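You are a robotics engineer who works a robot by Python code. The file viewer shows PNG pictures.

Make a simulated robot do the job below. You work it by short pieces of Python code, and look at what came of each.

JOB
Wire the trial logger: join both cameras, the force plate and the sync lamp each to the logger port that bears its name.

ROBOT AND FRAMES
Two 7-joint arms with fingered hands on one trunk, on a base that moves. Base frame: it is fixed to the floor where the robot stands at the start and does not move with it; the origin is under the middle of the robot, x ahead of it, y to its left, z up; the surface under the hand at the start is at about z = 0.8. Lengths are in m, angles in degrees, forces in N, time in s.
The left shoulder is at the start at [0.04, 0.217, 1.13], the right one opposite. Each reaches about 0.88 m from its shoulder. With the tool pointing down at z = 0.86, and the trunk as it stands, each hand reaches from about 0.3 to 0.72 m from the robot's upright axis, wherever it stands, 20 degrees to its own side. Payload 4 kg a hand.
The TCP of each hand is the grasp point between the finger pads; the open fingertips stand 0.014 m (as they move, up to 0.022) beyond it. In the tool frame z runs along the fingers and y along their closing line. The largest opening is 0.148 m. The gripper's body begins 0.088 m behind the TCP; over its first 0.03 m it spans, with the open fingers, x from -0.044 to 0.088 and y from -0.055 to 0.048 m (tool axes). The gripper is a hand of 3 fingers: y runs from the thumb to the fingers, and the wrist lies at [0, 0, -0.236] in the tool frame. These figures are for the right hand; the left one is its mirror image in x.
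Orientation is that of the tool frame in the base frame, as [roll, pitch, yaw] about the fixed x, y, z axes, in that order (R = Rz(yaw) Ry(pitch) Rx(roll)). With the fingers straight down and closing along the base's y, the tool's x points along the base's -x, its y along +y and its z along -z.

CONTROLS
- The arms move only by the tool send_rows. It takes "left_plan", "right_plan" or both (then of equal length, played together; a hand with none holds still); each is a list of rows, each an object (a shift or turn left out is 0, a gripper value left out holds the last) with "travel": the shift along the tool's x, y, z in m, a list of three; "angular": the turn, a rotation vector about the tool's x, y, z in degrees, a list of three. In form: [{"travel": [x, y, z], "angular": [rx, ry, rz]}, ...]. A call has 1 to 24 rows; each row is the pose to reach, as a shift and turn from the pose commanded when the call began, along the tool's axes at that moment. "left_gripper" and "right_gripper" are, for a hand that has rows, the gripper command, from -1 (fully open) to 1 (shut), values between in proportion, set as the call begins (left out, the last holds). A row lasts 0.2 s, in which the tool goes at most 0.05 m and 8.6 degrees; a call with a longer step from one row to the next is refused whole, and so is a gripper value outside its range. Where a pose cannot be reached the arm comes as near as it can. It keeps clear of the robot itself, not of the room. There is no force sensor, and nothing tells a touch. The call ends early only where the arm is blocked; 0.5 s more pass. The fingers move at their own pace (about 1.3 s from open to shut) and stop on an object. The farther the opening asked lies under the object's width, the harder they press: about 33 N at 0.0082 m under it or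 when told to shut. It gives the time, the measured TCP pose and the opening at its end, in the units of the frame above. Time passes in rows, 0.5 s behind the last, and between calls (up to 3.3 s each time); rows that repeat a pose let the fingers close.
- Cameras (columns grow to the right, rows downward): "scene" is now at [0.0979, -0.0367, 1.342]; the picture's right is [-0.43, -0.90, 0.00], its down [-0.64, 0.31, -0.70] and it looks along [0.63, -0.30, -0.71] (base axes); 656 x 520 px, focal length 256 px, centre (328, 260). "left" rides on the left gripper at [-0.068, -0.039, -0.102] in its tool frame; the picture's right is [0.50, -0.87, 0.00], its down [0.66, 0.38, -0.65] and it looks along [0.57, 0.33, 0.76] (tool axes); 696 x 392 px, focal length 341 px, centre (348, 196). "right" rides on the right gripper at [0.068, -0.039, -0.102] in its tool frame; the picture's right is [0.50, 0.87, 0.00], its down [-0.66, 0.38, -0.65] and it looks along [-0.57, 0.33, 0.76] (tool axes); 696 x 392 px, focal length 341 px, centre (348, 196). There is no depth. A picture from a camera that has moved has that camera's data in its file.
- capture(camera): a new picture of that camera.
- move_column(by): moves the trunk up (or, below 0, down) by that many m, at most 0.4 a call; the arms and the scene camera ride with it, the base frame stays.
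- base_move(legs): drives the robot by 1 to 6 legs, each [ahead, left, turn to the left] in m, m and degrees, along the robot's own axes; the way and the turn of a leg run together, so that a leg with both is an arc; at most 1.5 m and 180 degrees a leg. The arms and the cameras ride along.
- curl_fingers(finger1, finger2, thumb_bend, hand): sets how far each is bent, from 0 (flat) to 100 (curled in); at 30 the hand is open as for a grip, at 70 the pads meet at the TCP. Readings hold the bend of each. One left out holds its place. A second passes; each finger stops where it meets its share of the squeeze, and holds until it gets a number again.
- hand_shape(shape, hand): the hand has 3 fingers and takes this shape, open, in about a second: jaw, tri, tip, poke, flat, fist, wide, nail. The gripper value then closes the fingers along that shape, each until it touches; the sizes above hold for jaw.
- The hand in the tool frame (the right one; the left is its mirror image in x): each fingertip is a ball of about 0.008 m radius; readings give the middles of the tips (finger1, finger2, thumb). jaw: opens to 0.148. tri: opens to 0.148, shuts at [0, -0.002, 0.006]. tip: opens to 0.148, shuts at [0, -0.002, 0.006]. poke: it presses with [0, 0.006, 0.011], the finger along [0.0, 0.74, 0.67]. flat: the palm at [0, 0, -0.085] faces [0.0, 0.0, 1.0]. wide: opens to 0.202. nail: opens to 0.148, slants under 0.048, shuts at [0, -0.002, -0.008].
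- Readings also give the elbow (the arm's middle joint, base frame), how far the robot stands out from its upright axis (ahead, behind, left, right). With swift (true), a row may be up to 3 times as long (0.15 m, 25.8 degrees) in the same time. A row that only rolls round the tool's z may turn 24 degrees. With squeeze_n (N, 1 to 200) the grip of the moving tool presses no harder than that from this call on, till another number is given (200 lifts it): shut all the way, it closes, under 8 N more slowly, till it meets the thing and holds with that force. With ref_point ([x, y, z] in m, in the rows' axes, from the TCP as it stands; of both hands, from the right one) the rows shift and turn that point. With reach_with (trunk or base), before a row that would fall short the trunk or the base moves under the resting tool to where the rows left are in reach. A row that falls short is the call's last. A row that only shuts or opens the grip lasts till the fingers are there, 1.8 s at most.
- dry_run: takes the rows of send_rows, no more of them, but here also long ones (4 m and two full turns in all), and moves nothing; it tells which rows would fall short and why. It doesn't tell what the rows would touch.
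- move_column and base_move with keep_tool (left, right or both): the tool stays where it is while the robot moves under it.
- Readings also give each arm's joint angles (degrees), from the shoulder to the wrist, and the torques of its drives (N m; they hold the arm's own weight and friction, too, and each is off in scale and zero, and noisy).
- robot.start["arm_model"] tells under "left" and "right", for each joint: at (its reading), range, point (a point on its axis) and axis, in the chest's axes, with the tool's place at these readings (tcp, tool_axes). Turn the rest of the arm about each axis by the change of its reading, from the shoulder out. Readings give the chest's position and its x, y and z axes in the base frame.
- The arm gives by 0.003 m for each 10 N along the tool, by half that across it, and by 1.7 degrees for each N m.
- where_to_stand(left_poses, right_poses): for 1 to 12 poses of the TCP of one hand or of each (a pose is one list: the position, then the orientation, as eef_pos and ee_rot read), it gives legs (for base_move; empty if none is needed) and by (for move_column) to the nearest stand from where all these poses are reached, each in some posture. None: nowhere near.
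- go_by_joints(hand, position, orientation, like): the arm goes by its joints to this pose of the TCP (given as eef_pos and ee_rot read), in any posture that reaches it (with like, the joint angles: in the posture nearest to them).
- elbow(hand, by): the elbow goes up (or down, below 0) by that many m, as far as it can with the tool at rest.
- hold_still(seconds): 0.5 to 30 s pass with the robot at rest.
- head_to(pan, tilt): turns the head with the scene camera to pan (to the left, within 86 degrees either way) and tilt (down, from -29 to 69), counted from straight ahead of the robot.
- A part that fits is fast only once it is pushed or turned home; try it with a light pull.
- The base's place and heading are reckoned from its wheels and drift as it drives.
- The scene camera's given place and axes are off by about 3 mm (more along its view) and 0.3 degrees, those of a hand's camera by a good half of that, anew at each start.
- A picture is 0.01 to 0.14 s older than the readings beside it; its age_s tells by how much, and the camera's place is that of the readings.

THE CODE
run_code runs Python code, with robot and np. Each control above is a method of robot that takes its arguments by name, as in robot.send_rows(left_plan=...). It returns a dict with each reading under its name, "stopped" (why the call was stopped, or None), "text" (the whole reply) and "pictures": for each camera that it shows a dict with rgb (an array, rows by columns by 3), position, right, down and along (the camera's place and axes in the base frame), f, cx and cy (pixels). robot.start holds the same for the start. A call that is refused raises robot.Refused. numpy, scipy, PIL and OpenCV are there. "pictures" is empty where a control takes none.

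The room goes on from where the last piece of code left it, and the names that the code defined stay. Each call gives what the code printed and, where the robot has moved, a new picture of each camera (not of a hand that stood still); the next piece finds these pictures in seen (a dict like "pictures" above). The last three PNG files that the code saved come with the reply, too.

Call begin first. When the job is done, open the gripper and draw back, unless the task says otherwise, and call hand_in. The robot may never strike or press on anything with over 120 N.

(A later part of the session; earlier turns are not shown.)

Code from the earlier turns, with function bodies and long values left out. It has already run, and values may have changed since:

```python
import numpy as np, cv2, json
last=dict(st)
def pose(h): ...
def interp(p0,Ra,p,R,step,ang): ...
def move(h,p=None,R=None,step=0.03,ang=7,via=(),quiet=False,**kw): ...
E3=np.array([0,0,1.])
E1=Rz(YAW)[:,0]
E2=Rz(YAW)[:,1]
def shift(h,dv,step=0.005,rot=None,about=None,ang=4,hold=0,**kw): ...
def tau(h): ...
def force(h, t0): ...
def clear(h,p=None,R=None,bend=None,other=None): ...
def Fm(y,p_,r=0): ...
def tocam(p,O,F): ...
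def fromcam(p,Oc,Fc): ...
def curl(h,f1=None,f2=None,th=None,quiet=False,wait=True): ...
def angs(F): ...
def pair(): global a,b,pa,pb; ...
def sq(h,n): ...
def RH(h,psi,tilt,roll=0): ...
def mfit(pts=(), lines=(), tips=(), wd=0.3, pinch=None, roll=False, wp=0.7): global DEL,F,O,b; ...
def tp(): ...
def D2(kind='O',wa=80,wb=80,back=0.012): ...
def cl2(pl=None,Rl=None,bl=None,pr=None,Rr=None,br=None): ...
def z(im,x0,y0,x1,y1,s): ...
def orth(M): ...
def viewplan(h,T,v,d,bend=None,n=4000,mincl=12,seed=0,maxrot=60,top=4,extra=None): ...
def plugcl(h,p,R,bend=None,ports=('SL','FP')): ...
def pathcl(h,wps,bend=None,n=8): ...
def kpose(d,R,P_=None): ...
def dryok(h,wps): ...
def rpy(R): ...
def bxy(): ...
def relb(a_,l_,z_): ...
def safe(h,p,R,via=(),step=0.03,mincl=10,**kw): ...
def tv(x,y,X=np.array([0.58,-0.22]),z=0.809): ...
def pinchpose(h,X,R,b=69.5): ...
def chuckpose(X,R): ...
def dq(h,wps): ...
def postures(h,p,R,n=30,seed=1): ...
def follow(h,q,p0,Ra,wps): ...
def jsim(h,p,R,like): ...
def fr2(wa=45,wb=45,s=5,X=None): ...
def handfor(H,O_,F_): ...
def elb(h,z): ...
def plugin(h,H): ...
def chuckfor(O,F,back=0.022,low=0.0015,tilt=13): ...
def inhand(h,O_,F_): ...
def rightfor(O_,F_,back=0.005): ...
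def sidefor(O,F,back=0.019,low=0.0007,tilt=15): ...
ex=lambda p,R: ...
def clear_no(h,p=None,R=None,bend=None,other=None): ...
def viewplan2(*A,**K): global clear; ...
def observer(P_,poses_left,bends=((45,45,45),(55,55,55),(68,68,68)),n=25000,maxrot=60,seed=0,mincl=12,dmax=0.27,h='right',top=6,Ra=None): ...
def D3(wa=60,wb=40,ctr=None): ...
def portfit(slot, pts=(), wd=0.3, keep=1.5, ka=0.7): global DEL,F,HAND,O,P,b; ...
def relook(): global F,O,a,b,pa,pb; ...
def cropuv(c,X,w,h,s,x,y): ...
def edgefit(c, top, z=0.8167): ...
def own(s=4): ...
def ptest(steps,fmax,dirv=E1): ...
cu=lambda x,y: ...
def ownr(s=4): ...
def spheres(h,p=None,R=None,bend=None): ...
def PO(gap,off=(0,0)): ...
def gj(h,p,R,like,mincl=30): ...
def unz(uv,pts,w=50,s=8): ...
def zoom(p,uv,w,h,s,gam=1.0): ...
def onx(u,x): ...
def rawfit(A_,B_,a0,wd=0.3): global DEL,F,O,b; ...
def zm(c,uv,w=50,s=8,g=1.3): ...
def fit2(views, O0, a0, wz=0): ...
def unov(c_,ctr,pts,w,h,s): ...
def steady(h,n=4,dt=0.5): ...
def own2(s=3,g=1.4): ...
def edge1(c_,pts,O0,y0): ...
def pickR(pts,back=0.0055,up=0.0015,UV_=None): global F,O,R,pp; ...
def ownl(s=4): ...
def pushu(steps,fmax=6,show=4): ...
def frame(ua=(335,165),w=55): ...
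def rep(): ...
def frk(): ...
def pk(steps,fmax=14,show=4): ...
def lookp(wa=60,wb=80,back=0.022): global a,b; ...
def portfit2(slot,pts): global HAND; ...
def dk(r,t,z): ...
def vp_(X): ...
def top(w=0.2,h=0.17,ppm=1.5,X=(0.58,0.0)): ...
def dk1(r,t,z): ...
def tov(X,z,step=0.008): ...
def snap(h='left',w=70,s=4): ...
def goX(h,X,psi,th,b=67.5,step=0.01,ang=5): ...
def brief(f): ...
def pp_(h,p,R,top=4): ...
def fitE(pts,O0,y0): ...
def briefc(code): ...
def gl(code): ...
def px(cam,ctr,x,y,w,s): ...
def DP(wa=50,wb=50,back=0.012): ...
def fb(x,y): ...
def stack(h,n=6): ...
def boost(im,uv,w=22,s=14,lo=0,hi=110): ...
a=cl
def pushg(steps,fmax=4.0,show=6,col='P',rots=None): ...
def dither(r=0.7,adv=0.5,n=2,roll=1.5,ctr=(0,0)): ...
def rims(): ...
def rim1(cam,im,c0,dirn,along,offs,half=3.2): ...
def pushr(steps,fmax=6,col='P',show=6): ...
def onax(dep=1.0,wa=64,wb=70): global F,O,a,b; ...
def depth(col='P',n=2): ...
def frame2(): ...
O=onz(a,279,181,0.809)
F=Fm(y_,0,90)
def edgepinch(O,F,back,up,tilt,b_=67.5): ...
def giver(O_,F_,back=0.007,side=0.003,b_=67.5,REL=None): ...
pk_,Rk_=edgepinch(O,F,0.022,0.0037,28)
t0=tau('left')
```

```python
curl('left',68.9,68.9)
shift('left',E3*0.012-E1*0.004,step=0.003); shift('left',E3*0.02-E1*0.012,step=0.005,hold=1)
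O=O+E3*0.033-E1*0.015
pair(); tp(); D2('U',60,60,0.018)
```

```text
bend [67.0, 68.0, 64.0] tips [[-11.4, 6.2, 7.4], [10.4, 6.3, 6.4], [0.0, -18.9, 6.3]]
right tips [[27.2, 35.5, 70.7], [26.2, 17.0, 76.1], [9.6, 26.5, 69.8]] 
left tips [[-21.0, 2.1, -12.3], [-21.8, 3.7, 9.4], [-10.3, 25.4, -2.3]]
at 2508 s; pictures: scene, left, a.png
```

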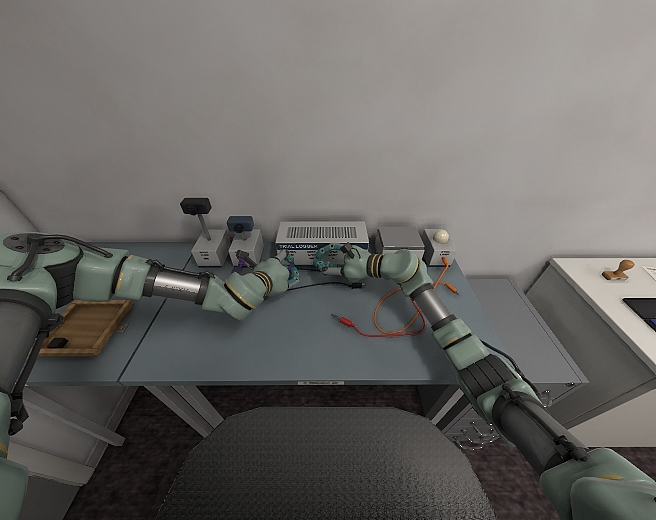

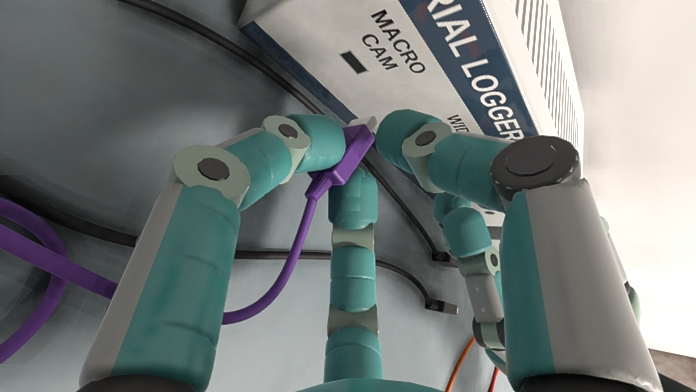

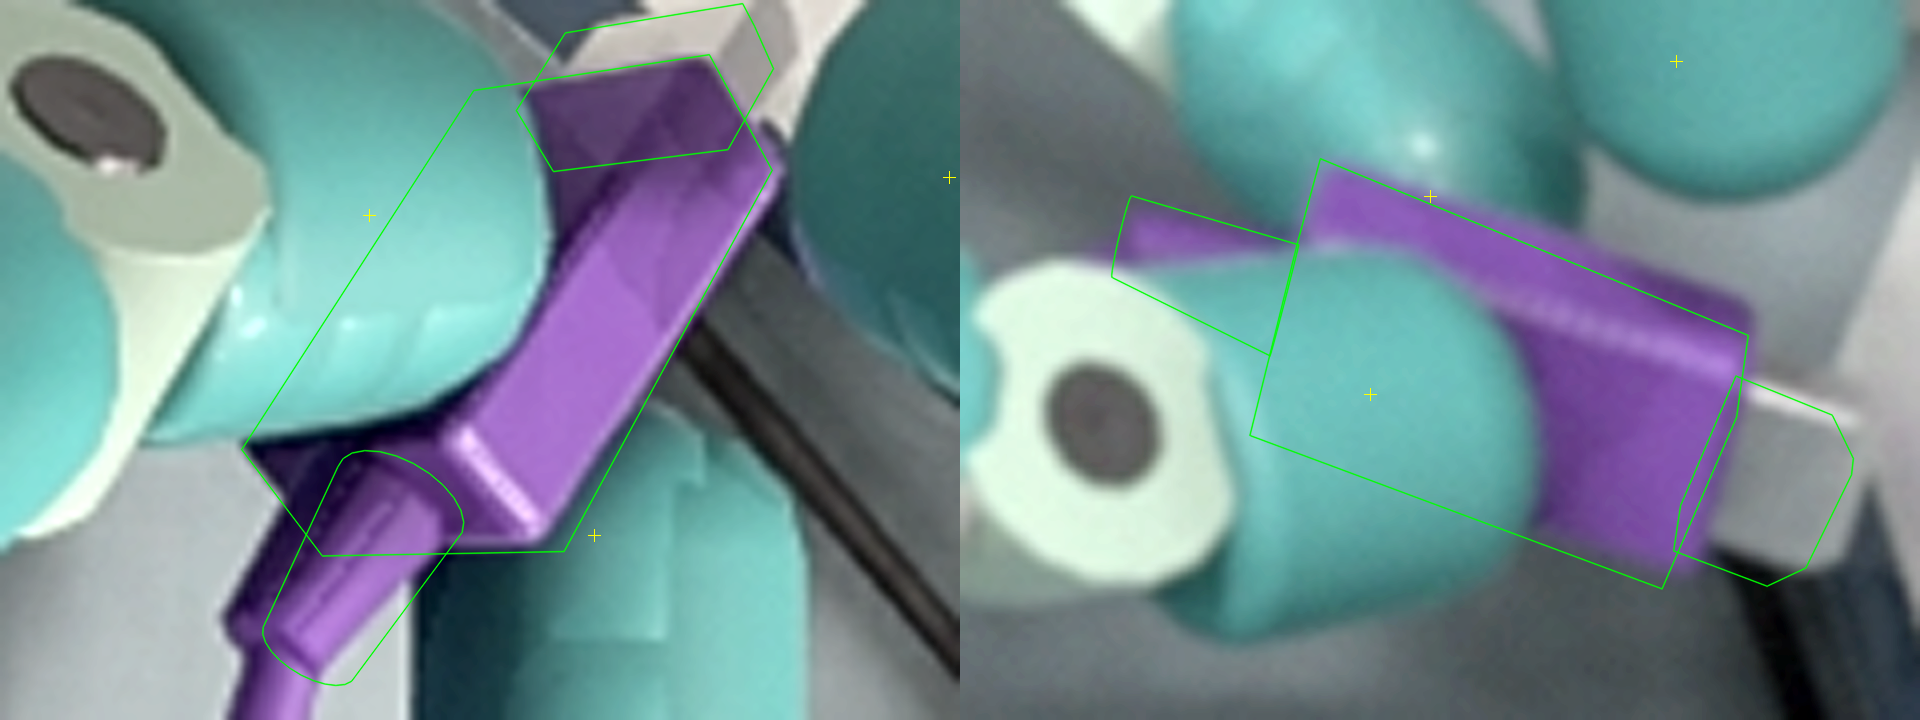

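```python
mfit(pts=[(700,62,(-0.2,7.5,-3.5)),(782,165,(-0.2,7.5,3.5)),(458,430,(-27.8,7.5,-3.5)),(540,530,(-27.8,7.5,3.5)),(245,445,(-27.8,-7.5,-3.5)),(268,645,(-38,0,0)),
 (1325,162,(-27.8,7.5,-3.5)),(1750,305,(-0.2,7.5,-3.5)),(1738,375,(-0.2,7.5,3.5)),(1690,572,(-0.2,-7.5,3.5))],roll=True)
HL=inhand('left',O,F); HAND=tocam(a,O,F)
print(O, bxy())
for y_ in (-25,-40,-50):
    Oh=relb(0.56,0.03,0.925)
    w=[handfor(HL,O+E3*0.04-E1*0.04,F),handfor(HL,Oh,Fm(-20,0,90)),handfor(HL,Oh,Fm((y_-20)/2,0,45)),handfor(HL,Oh,Fm(y_,0,0))]
    print(y_,dq('left',w),[clear('left',*x) for x in w])
```

```text
d [-0.6  1.  -0.6] dO [-0.4  0.4  1.9] ypr [-19.9   3.4  87.6] res [ 1.5 -0.4 -0.7 -0.4 -1.   0.1 -1.4  0.6  0.5  0.4  1.2 -0.4 -0.2 -0.3  0.3  1.2  0.5  0.3 -0.7 -1.2]
right tips [[30.8, 23.9, 72.4], [28.5, 5.0, 76.0], [12.6, 16.2, 71.2]] 
left tips [[-20.6, 2.8, -11.3], [-20.8, 2.4, 10.5], [-8.0, 24.3, 0.6]]
[ 0.6667 -0.1235  0.8439] [ 0.0031 -0.1656  0.    ]
-25 ok [{'desk': 72, 'L1': 71, 'other': 62}, {'desk': 115, 'L1': 136, 'other': 47}, {'desk': 97, 'L1': 127, 'other': 58}, {'desk': 30, 'L1': 114, 'other': 54}]
-40 ok [{'desk': 72, 'L1': 71, 'other': 62}, {'desk': 115, 'L1': 136, 'other': 47}, {'desk': 97, 'L1': 125, 'other': 58}, {'desk': 30, 'L1': 101, 'other': 52}]
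-50 ok [{'desk': 72, 'L1': 71, 'other': 62}, {'desk': 115, 'L1': 136, 'other': 47}, {'desk': 97, 'L1': 123, 'other': 58}, {'desk': 30, 'L1': 88, 'other': 49}]
at 2508 s; pictures: scene
```

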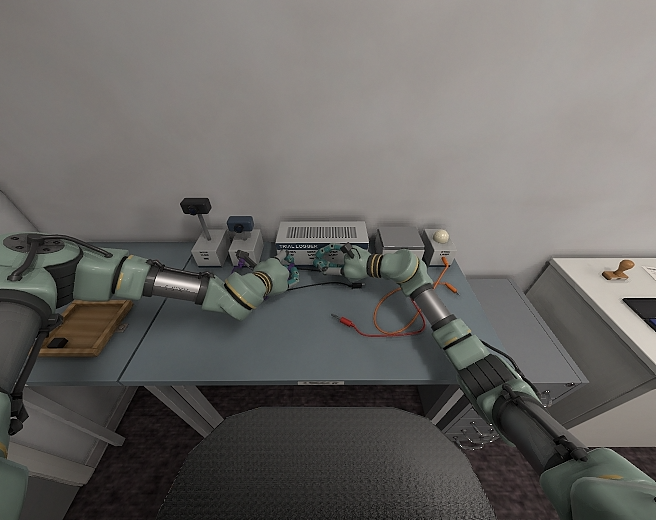

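```python
Oh=relb(0.56,0.03,0.92)
move('left',*handfor(HL,O+E3*0.04-E1*0.04,F),step=0.01,ang=3)
move('left',*handfor(HL,Oh,Fm(-25,0,85)),step=0.01,ang=3)
move('left',*handfor(HL,Oh,Fm(-35,0,45)),step=0.01,ang=4)
print(last['left_elbow'],np.round(np.array(last['left_fingertips'])*1000,1).tolist())
```

```text
left at [ 0.6051 -0.1105  0.8929] err mm [-0.1 -0.7 -1.1] deg [-0.  -0.   0.1] q [91.5, 38.0, -119.8, 121.1, 24.1, -70.9, -56.1]
left at [ 0.5428 -0.1728  0.9325] err mm [-0.9  0.6  1. ] deg [ 0.1 -0.5 -0.2] q [96.4, 31.5, -117.0, 130.9, 36.9, -79.5, -52.9]
left at [ 0.551  -0.1646  0.9272] err mm [ 0.2 -0.  -1.3] deg [ 0.   0.2 -0. ] q [86.8, 48.1, -108.6, 116.4, 20.5, -16.9, -60.8]
[0.3514, 0.2751, 1.1183] [[-11.4, 6.2, 7.4], [10.4, 6.3, 6.4], [0.0, -18.9, 6.3]]
at 2515 s; pictures: scene, left
```

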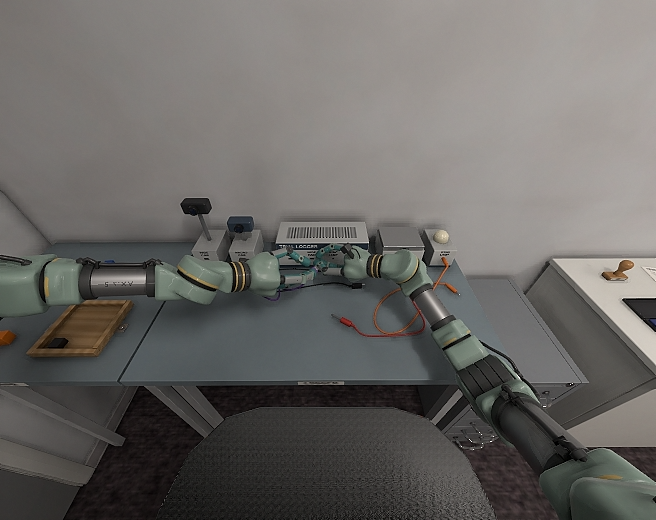

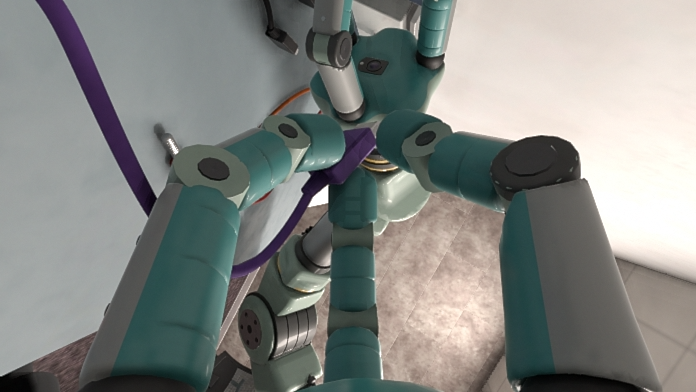

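```python
move('left',*handfor(HL,Oh,Fm(-45,0,0)),step=0.01,ang=4)
print(last['left_elbow'],clear('left'))
O,F=Oh.copy(),Fm(-45,0,0)
pr,Rr=giver(O,F); ps=pr-Rr[:,2]*0.05
pp_('right',ps,Rr,5); print(last['right_joint angles'])
print(dq('right',[(pose('right')[0]+E3*0.04-E2*0.05-E1*0.02,pose('right')[1]),(ps,Rr),(pr,Rr)]))
```

```text
left at [ 0.5587 -0.1599  0.9209] err mm [1.2 0.4 0.4] deg [-0.1 -0.1 -0. ] q [76.5, 44.7, -108.0, 90.3, 17.4, 41.0, -58.1]
[0.3564, 0.2531, 1.0668] {'desk': 25, 'L1': 92, 'other': 47}
    right [73, 37, -103, 79, 1, 56, 130] 42 [ 0.3  -0.61  1.04]
    right [81, 35, -118, 79, -132, -60, -30] 29 [ 0.32 -0.6   1.08]
    right [57, 37, -75, 79, -30, 56, 151] 21 [ 0.27 -0.6   0.98]
    right [93, -15, 147, 79, 6, -159, 6] 0 [ 0.39 -0.34  1.14]
    right [93, -15, 147, 79, 47, 159, 47] 0 [ 0.39 -0.34  1.14]
[40.2, 13.9, -30.6, 75.5, -111.7, 56.8, -154.9]
: row 2, 3 (row 2: joint 7 at its end (1 is at the shoulder); short by 0.037 m and 12.0 degrees; another pos
at 2522 s; pictures: scene, left
```

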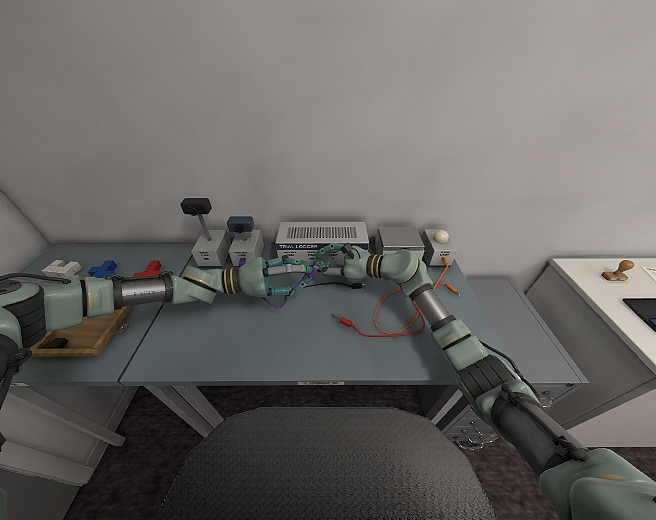

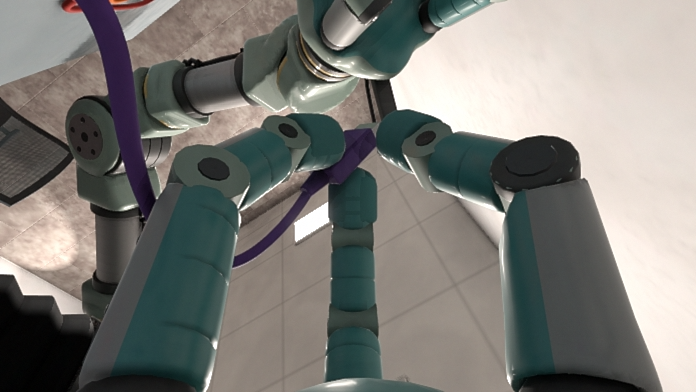

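```python
p_,R_=pose('right')
w=[(p_+E3*0.05-E2*0.06-E1*0.02,R_),(p_+E3*0.10-E2*0.12-E1*0.06,R_)]
print(dq('right',w),[clear('right',*x) for x in w])
move('right',*w[1],via=[w[0]],step=0.025)
ps=pr-Rr[:,2]*0.10+E3*0.04
pp_('right',ps,Rr,3)
gj('right',ps,Rr,[81,35,-118,79,-132,-60,-30])
```

```text
ok [{'desk': 76, 'L1': 43, 'other': 74}, {'desk': 126, 'L1': 93, 'other': 129}]
right at [ 0.5839 -0.3216  0.9681] err mm [ 1.2 -1.5  1.5] deg [ 0.   0.  -0.1] q [38.4, 33.0, -23.3, 99.0, -108.6, 66.5, -141.9]
    right [78, 44, -104, 82, -2, 59, 134] 38 [ 0.28 -0.64  1.07]
    right [86, 42, -119, 82, -135, -63, -23] 28 [ 0.29 -0.63  1.1 ]
    right [57, 43, -67, 82, -36, 61, 158] 14 [ 0.25 -0.63  0.99]
target q [  86.   42. -119.   82. -135.  -63.  -23.] 0.0 min clear {'desk': 103, 'L1': 50, 'other': 84} elbow z 0.912
code579:7: UserWarning: Gimbal lock detected. Setting third angle to zero since it is not possible to uniquely determine all angles.
  gj('right',ps,Rr,[81,35,-118,79,-132,-60,-30])
right [ 0.5348 -0.2863  0.9592] [85.6, 42.7, -117.2, 83.9, -137.0, -61.4, -23.2] [0.2883, -0.6378, 1.1016] None
at 2527 s; pictures: scene, right
```

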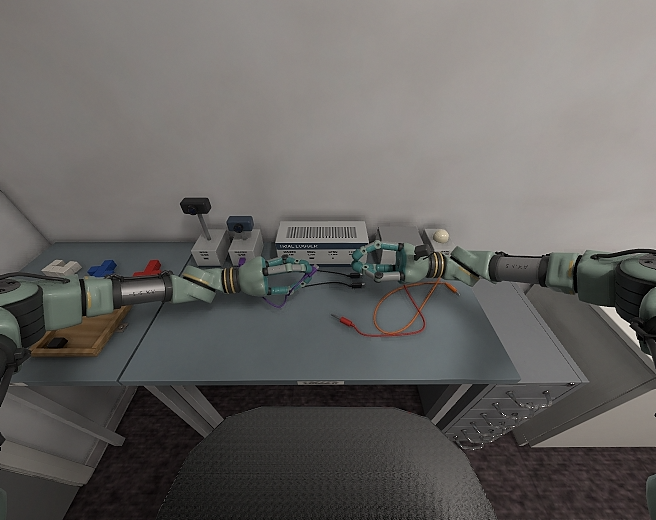

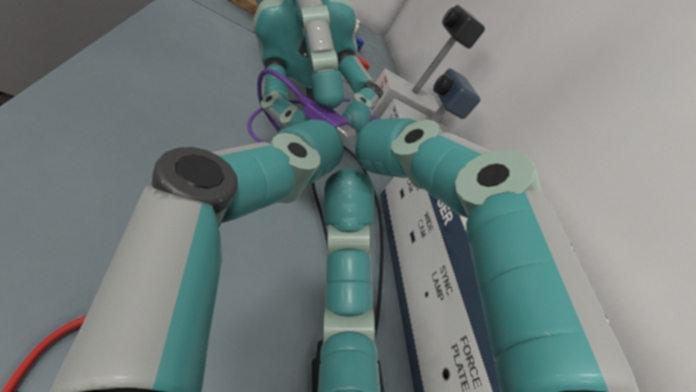

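```python
sq('right',10); curl('right',61,61,20)
move('right',pr-Rr[:,2]*0.035,Rr,step=0.015)
DEL=np.zeros(3); pair(); O,F=fromcam(a,*HAND); tp(); print(cl2()); D2('U',56,56,0.016)
```

```text
bend [61.0, 61.0, 34.0] tips [[21.3, 13.2, 5.9], [-20.6, 12.5, 6.0], [0.3, -84.9, 2.3]]
right at [ 0.5455 -0.2217  0.9207] err mm [0.7 0.1 0.7] deg [-0.   0.1  0. ] q [79.6, 34.3, -114.6, 80.3, -135.9, -55.7, -30.0]
right tips [[21.8, -23.0, 21.4], [21.3, -23.4, -20.5], [-56.9, -104.0, 0.1]] 
left tips [[-19.6, 4.4, -11.5], [-19.8, 4.3, 10.0], [-7.0, 25.8, 0.5]]
(np.float64(31.5), 11, 23)
at 2533 s; pictures: scene, right, a.png
```

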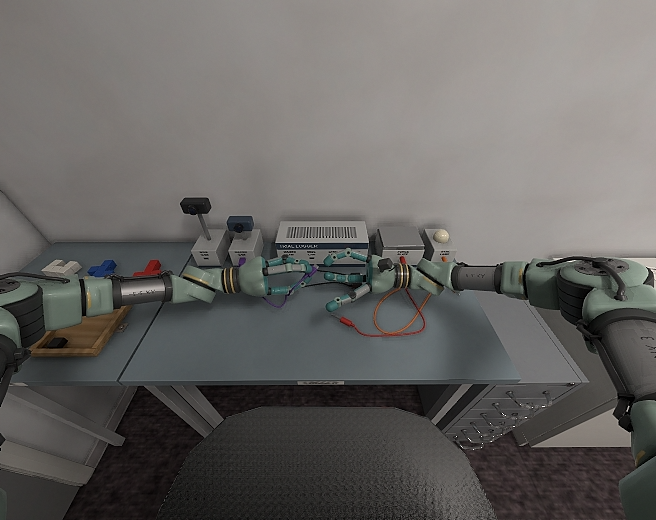

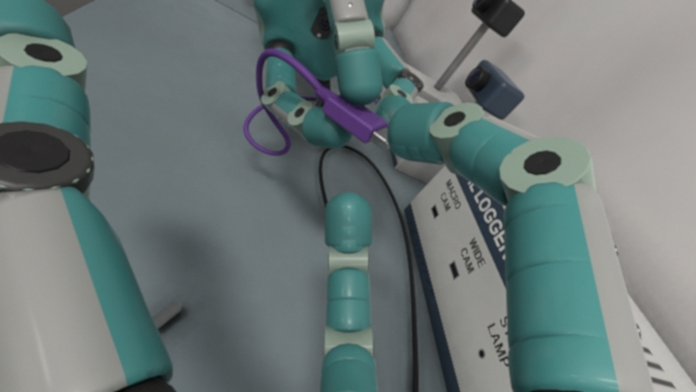

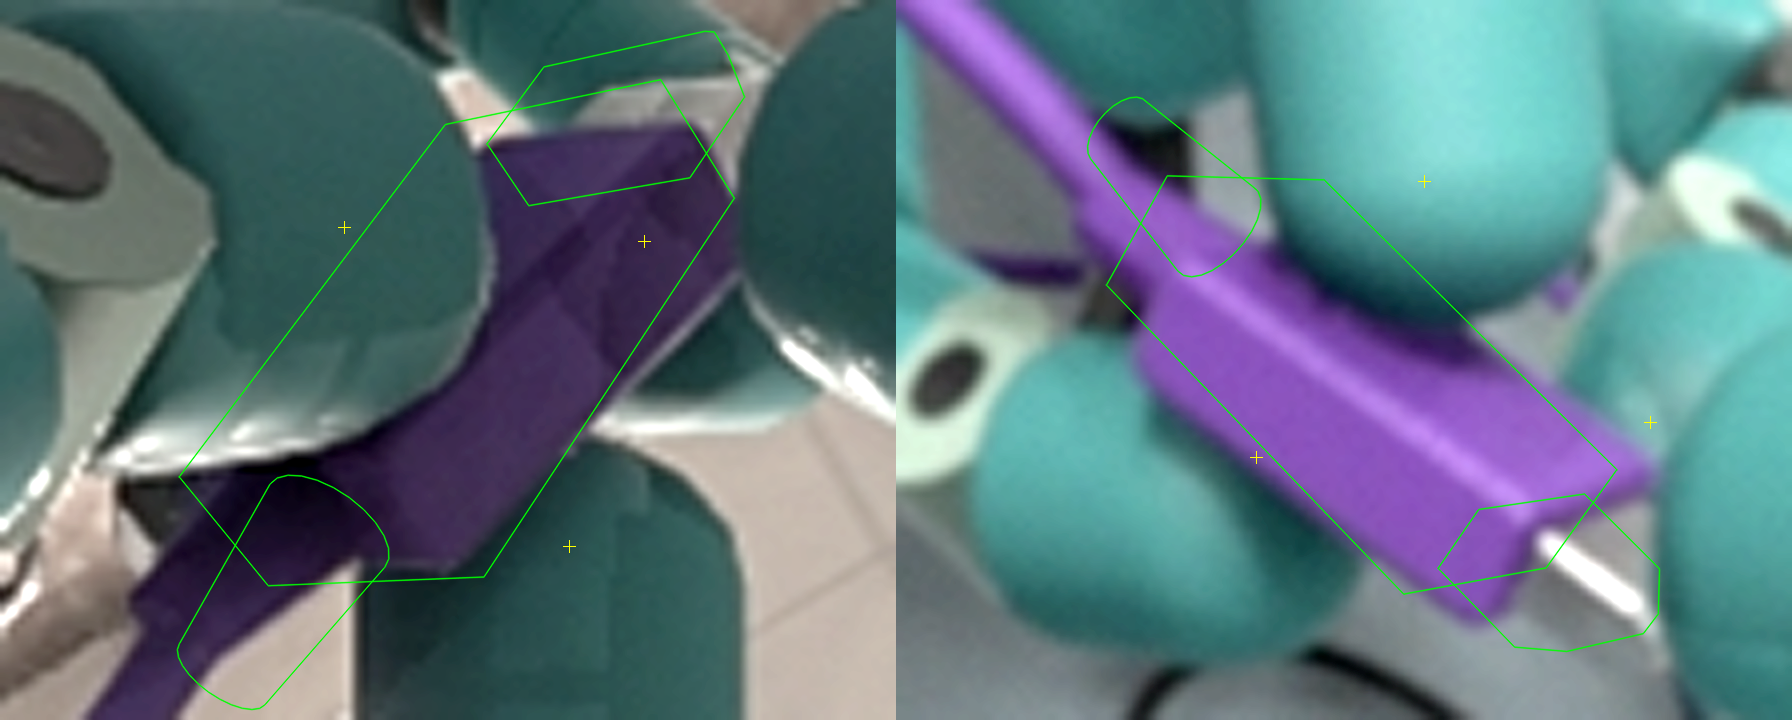

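```python
mfit(pts=[(692,128,(-0.2,7.5,-3.5)),(457,568,(-27.8,7.5,3.5)),(372,465,(-27.8,7.5,-3.5)),(172,630,(-38,0,0)),
 (1528,515,(-0.2,-7.5,3.5)),(1482,622,(-0.2,-7.5,-3.5)),(1655,470,(-0.2,7.5,3.5)),(1185,265,(-27.8,-7.5,3.5)),(1137,362,(-27.8,-7.5,-3.5)),(1105,185,(-38,0,0))],tips=[(1432,165,0.3),(1215,495,0.2)],roll=True)
D2('U',56,56,0.016)
HL=inhand('left',O,F); HAND=tocam(a,O,F)
pr,Rr=giver(O-DEL,F); print(cl2(None,None,None,pr,Rr,(67.5,67.5,20)),dq('right',[(pr,Rr)]))
```

```text
d [-2.   0.3  1.2] dO [ 1.  -1.2  2.6] ypr [-38.8   5.3   5.5] res [ 0.9 -0.  -2.3  0.   0.8 -0.8  0.9  0.2  0.4  1.3 -0.2 -0.1 -0.2 -0.3 -1.  -1.4  0.  -1.1  0.6  1.   0.4  1.8  1.5 -0.2]
right tips [[17.8, -24.3, 20.8], [13.3, -28.6, -20.6], [-70.7, -97.4, 14.7]] 
left tips [[-21.9, 5.5, -12.7], [-20.1, 7.4, 8.7], [-6.0, 26.3, -4.1]]
(np.float64(-0.9), 23, 11) ok
at 2533 s; pictures: scene, a.png
```

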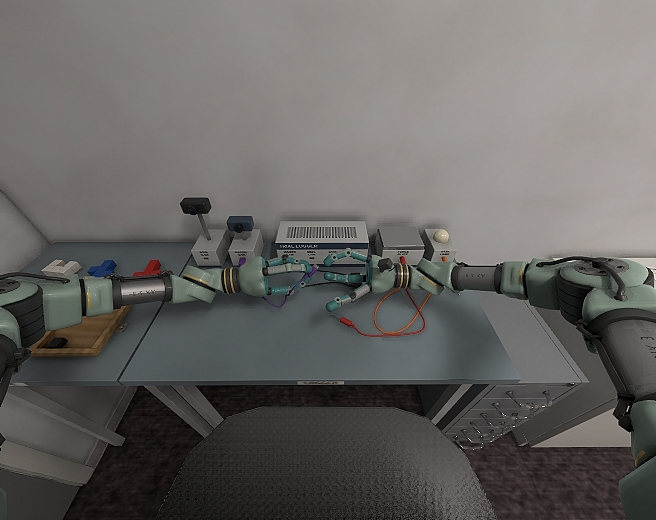

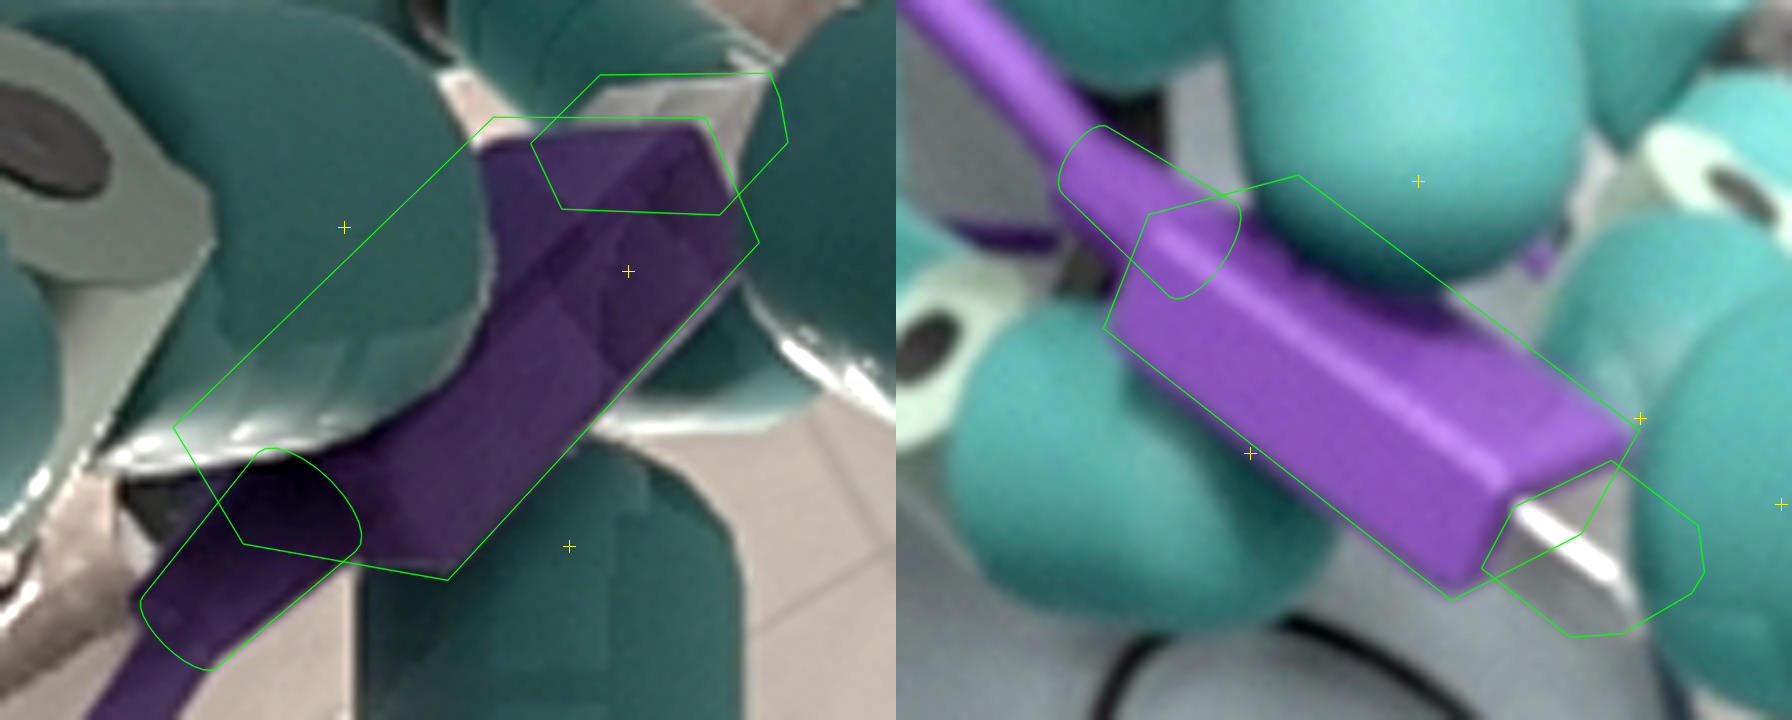

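```python
curl('right',64,64)
pr,Rr=giver(O-DEL,F,back=0.0075,side=0.002)
move('right',pr-Rr[:,2]*0.018,Rr,step=0.008,ang=3)
move('right',pr,Rr,step=0.004,ang=3)
pair(); O,F=fromcam(a,*HAND); tp(); D2('U',56,56,0.016)
```

```text
bend [64.0, 64.0, 24.0] tips [[17.0, 9.9, 6.7], [-16.0, 10.2, 5.9], [-0.1, -100.7, -3.0]]
right at [ 0.5537 -0.2074  0.9204] err mm [1.5 0.5 0.3] deg [0.1 0.  0.1] q [78.7, 28.7, -113.8, 69.9, -137.8, -67.3, -27.5]
right at [ 0.5508 -0.1896  0.9204] err mm [-1.9  0.3  0.1] deg [0.1 0.1 0.1] q [78.7, 27.3, -113.5, 70.9, -138.0, -64.4, -29.1]
right tips [[-6.8, -0.1, 16.9], [-6.1, -0.4, -16.1], [-81.0, -79.8, -0.5]] 
left tips [[-21.3, 7.1, -13.0], [-19.5, 9.1, 8.3], [-5.3, 27.9, -4.4]]
at 2539 s; pictures: scene, right, a.png
```

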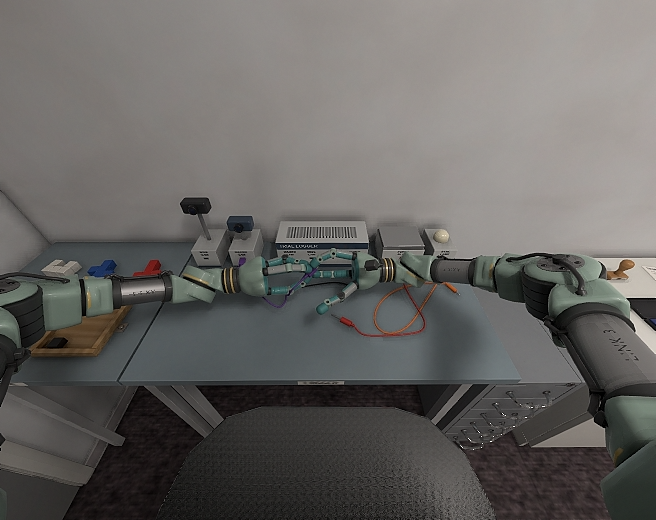

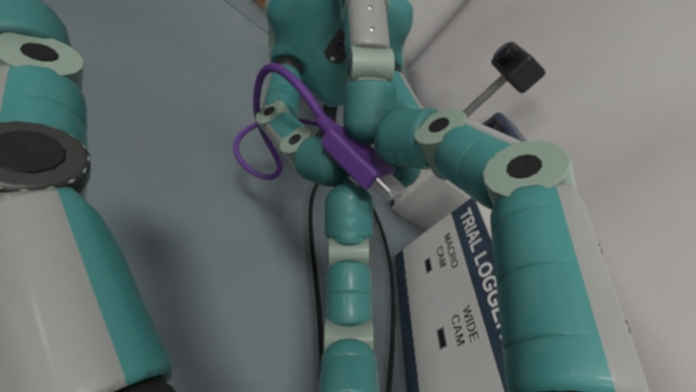

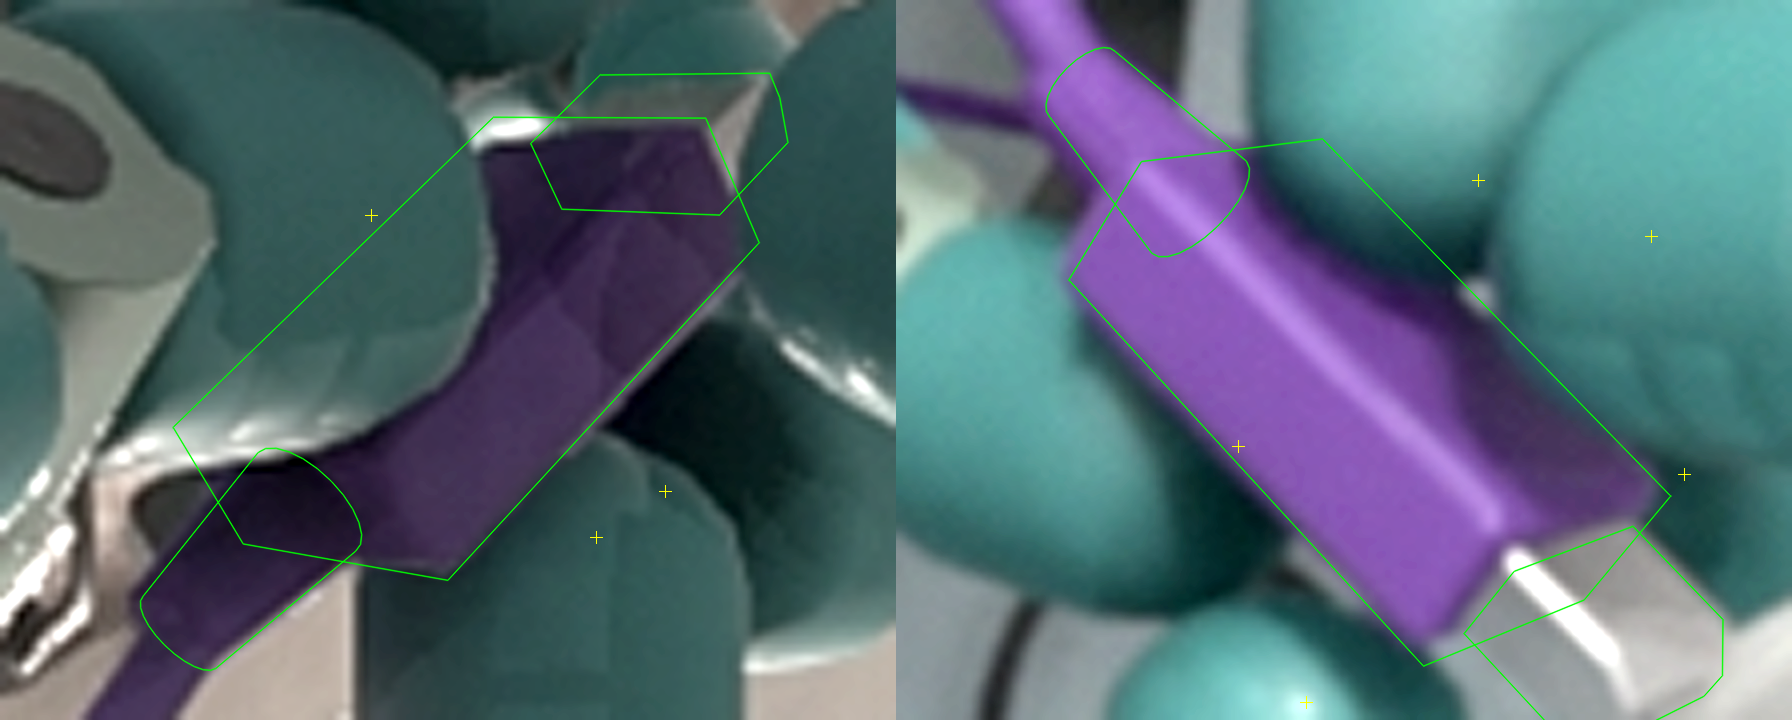

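```python
shift('right',F@np.array([1.2,0,-0.3])*1e-3,step=0.002,hold=1)
for n_ in (66,67,67.8,68.6,69.2): curl('right',n_,n_)
pair(); O,F=fromcam(a,*HAND); tp(); D2('U',56,56,0.016); print(np.round(np.array(last['left_fingertips'])*1000,1).tolist())
```

```text
bend [66.0, 66.0, 30.0] tips [[14.2, 8.0, 6.0], [-14.0, 8.1, 6.3], [-0.5, -98.6, -3.1]]
bend [67.0, 66.0, 30.0] tips [[12.8, 7.2, 5.9], [-12.4, 6.1, 6.7], [-0.5, -98.6, -3.1]]
bend [67.0, 66.0, 30.0] tips [[12.8, 7.2, 5.9], [-12.4, 6.1, 6.7], [-0.5, -98.6, -3.1]]
bend [68.0, 67.0, 30.0] tips [[10.0, 6.1, 6.2], [-10.7, 5.1, 5.8], [-0.5, -98.6, -3.1]]
bend [68.0, 67.0, 30.0] tips [[10.6, 5.2, 7.1], [-10.9, 6.5, 6.7], [-0.5, -98.6, -3.1]]
right tips [[-8.4, -3.4, 9.9], [-7.3, -2.8, -11.6], [-78.7, -80.5, -0.8]] 
left tips [[-19.5, 8.8, -13.5], [-19.5, 7.1, 7.4], [-5.6, 25.4, -4.9]]
[[-11.0, 1.7, 6.3], [9.6, 5.3, 6.0], [0.0, -18.9, 6.3]]
at 2550 s; pictures: scene, right, a.png
```

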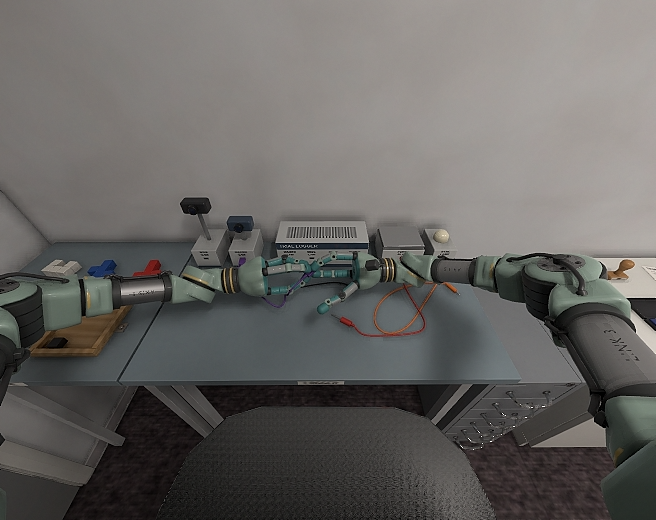

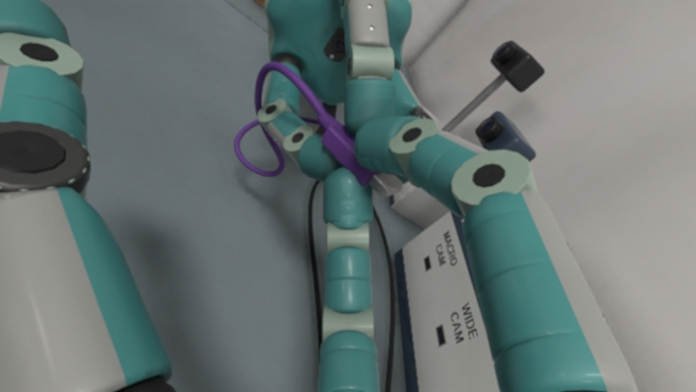

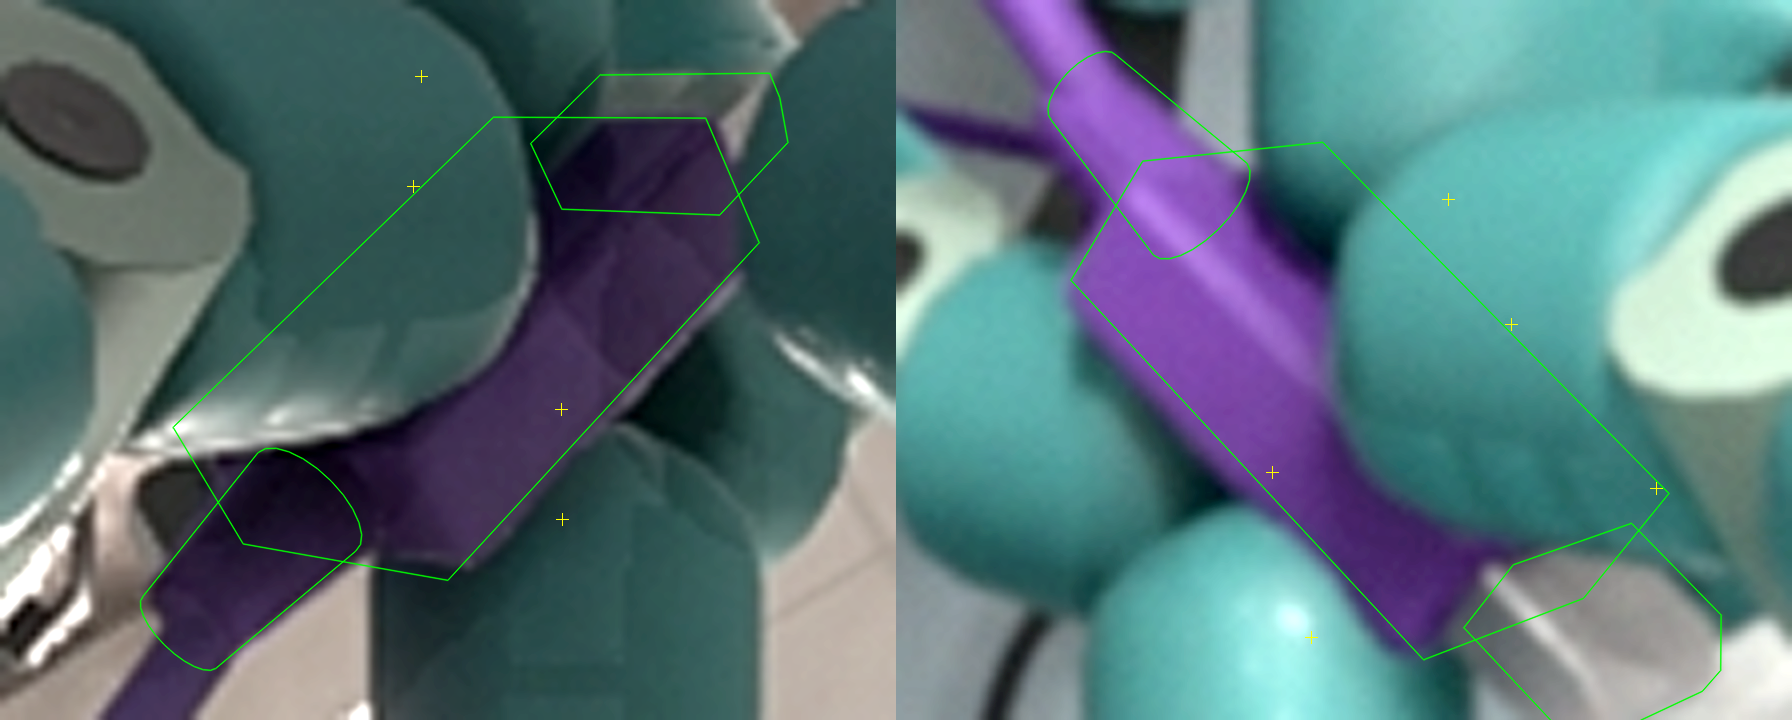

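```python
for n_ in (66.3,63,58): curl('left',n_,n_)
curl('left',th=56)
p_,R_=pose('left')
shift('left',-R_[:,2]*0.03,step=0.006)
pair(); D2('U',70,56,0.016)
```

```text
bend [67.0, 67.0, 64.0] tips [[-13.4, 5.7, 6.3], [12.5, 7.0, 5.2], [0.0, -18.9, 6.3]]
bend [63.0, 65.0, 64.0] tips [[-18.8, 9.9, 5.3], [15.8, 9.0, 5.3], [0.0, -18.9, 6.3]]
bend [57.0, 57.0, 64.0] tips [[-26.9, 15.6, 6.0], [27.9, 15.7, 6.8], [0.0, -18.9, 6.3]]
bend [57.0, 57.0, 56.0] tips [[-26.9, 15.6, 6.0], [27.9, 15.7, 6.8], [-0.3, -34.1, 5.7]]
at 2563 s; pictures: scene, left, a.png
```

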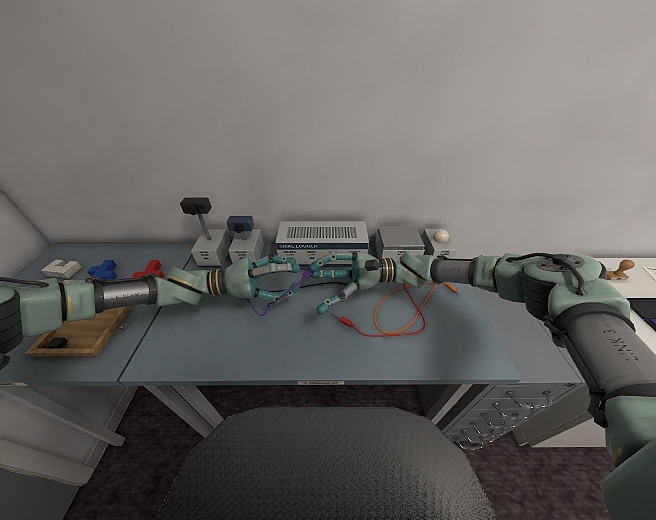

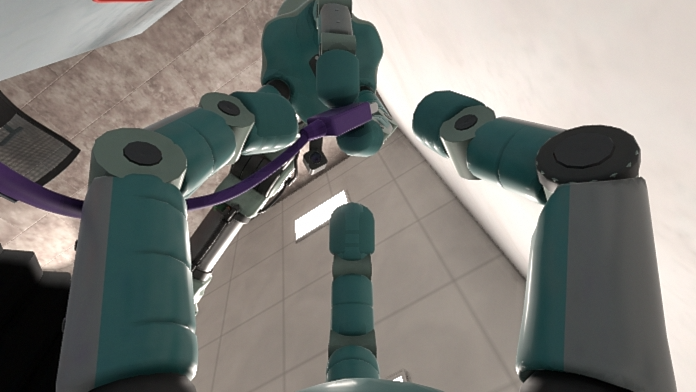

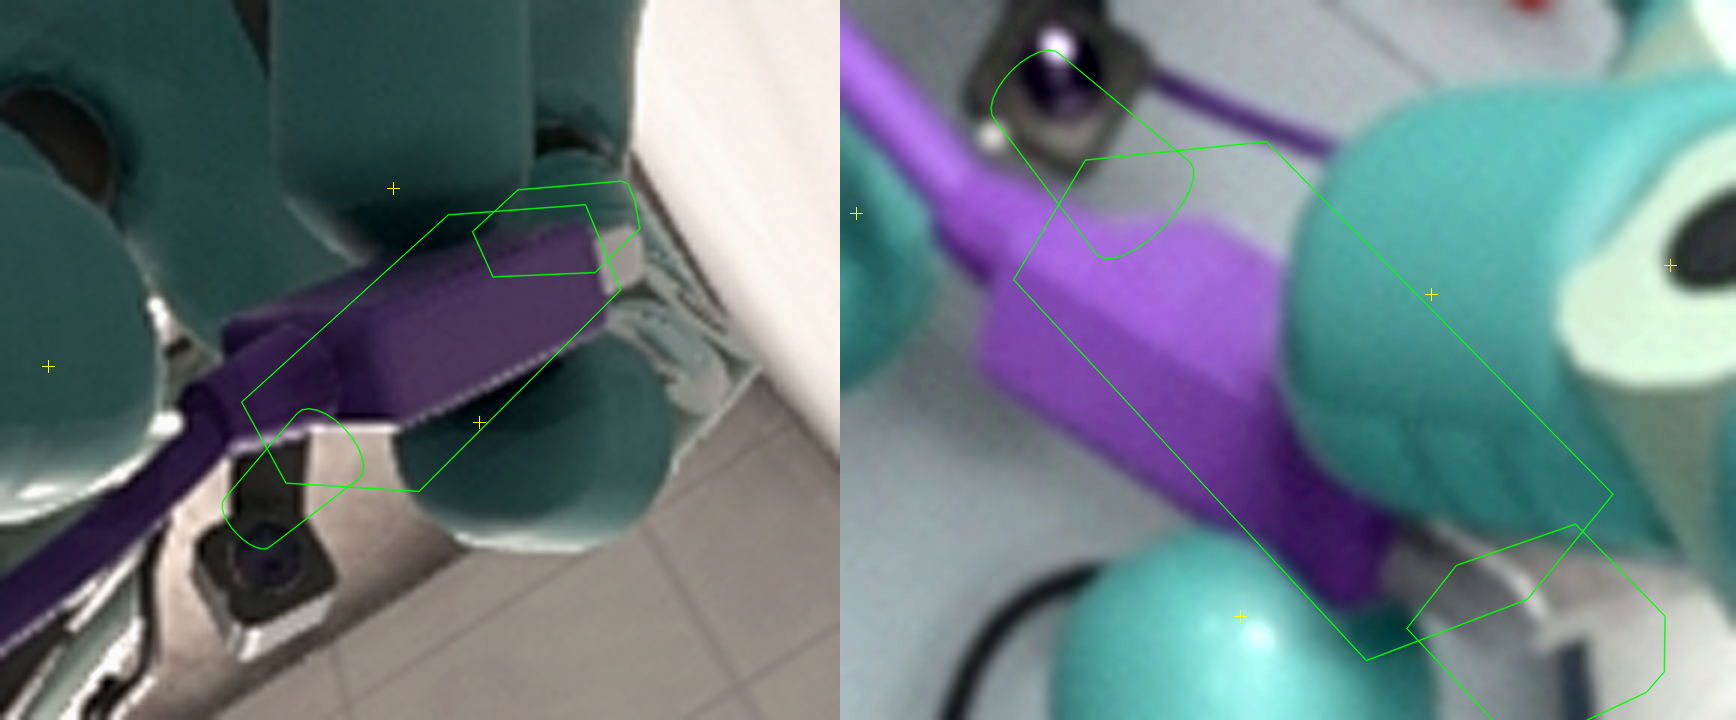

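```python
F=Fm(-39,18,5)
mfit(pts=[(590,222,(-0.2,7.5,-3.5)),(612,318,(-0.2,7.5,3.5)),(395,422,(-27.8,7.5,3.5)),(365,315,(-27.8,7.5,-3.5)),(225,325,(-27.8,-7.5,-3.5)),(212,412,(-38,0,0)),
 (1372,600,(-0.2,-7.5,-3.5)),(1000,270,(-27.8,-7.5,3.5)),(980,365,(-27.8,-7.5,-3.5)),(1195,220,(-27.8,7.5,3.5)),(962,195,(-38,0,0))],roll=True)
D2('U',70,56,0.016)
HR=inhand('right',O,F)
def trifor(O_,F_,back=0.0235,rel=0.0,dy=0.0007):
    R_=F_@Fm(0,0,0).T@RH('left',0,rel)
    return O_-F_[:,0]*back-R_@np.array([0,dy,0.006]),R_
y_=angs(F)[0]
pl,Rl=trifor(O,Fm(y_,-5,0),back=0.055)
p0_,R0_=pose('left')
print([cl2(p,R,(57,57,56))[0] for p,R in interp(p0_,R0_,pl,Rl,0.02,15)],dq('left',[(pl,Rl)]),clear('left',pl,Rl))
```

```text
d [ 1.3  0.4 -0.3] dO [-0.5  2.3  0.7] ypr [-43.8  22.2   9.7] res [ 1.2  0.9 -0.4 -0.9 -1.4 -0.8  0.5  1.5  0.7 -0.6 -0.5 -0.3 -1.   1.1  1.2 -3.   0.1 -0.1 -0.4 -0.3  0.2  2.3]
right tips [[-4.4, -3.7, 11.2], [-9.5, -3.7, -10.1], [-69.8, -83.0, 24.2]] 
left tips [[-59.7, 12.7, -10.2], [-36.1, 18.1, 39.2], [-22.9, 55.3, -2.2]]
[np.float64(28.9), np.float64(29.4), np.float64(31.0), np.float64(31.8), np.float64(31.5), np.float64(28.5), np.float64(26.1)] ok {'desk': 92, 'L1': 142, 'other': 26}
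at 2564 s; pictures: scene, a.png
```

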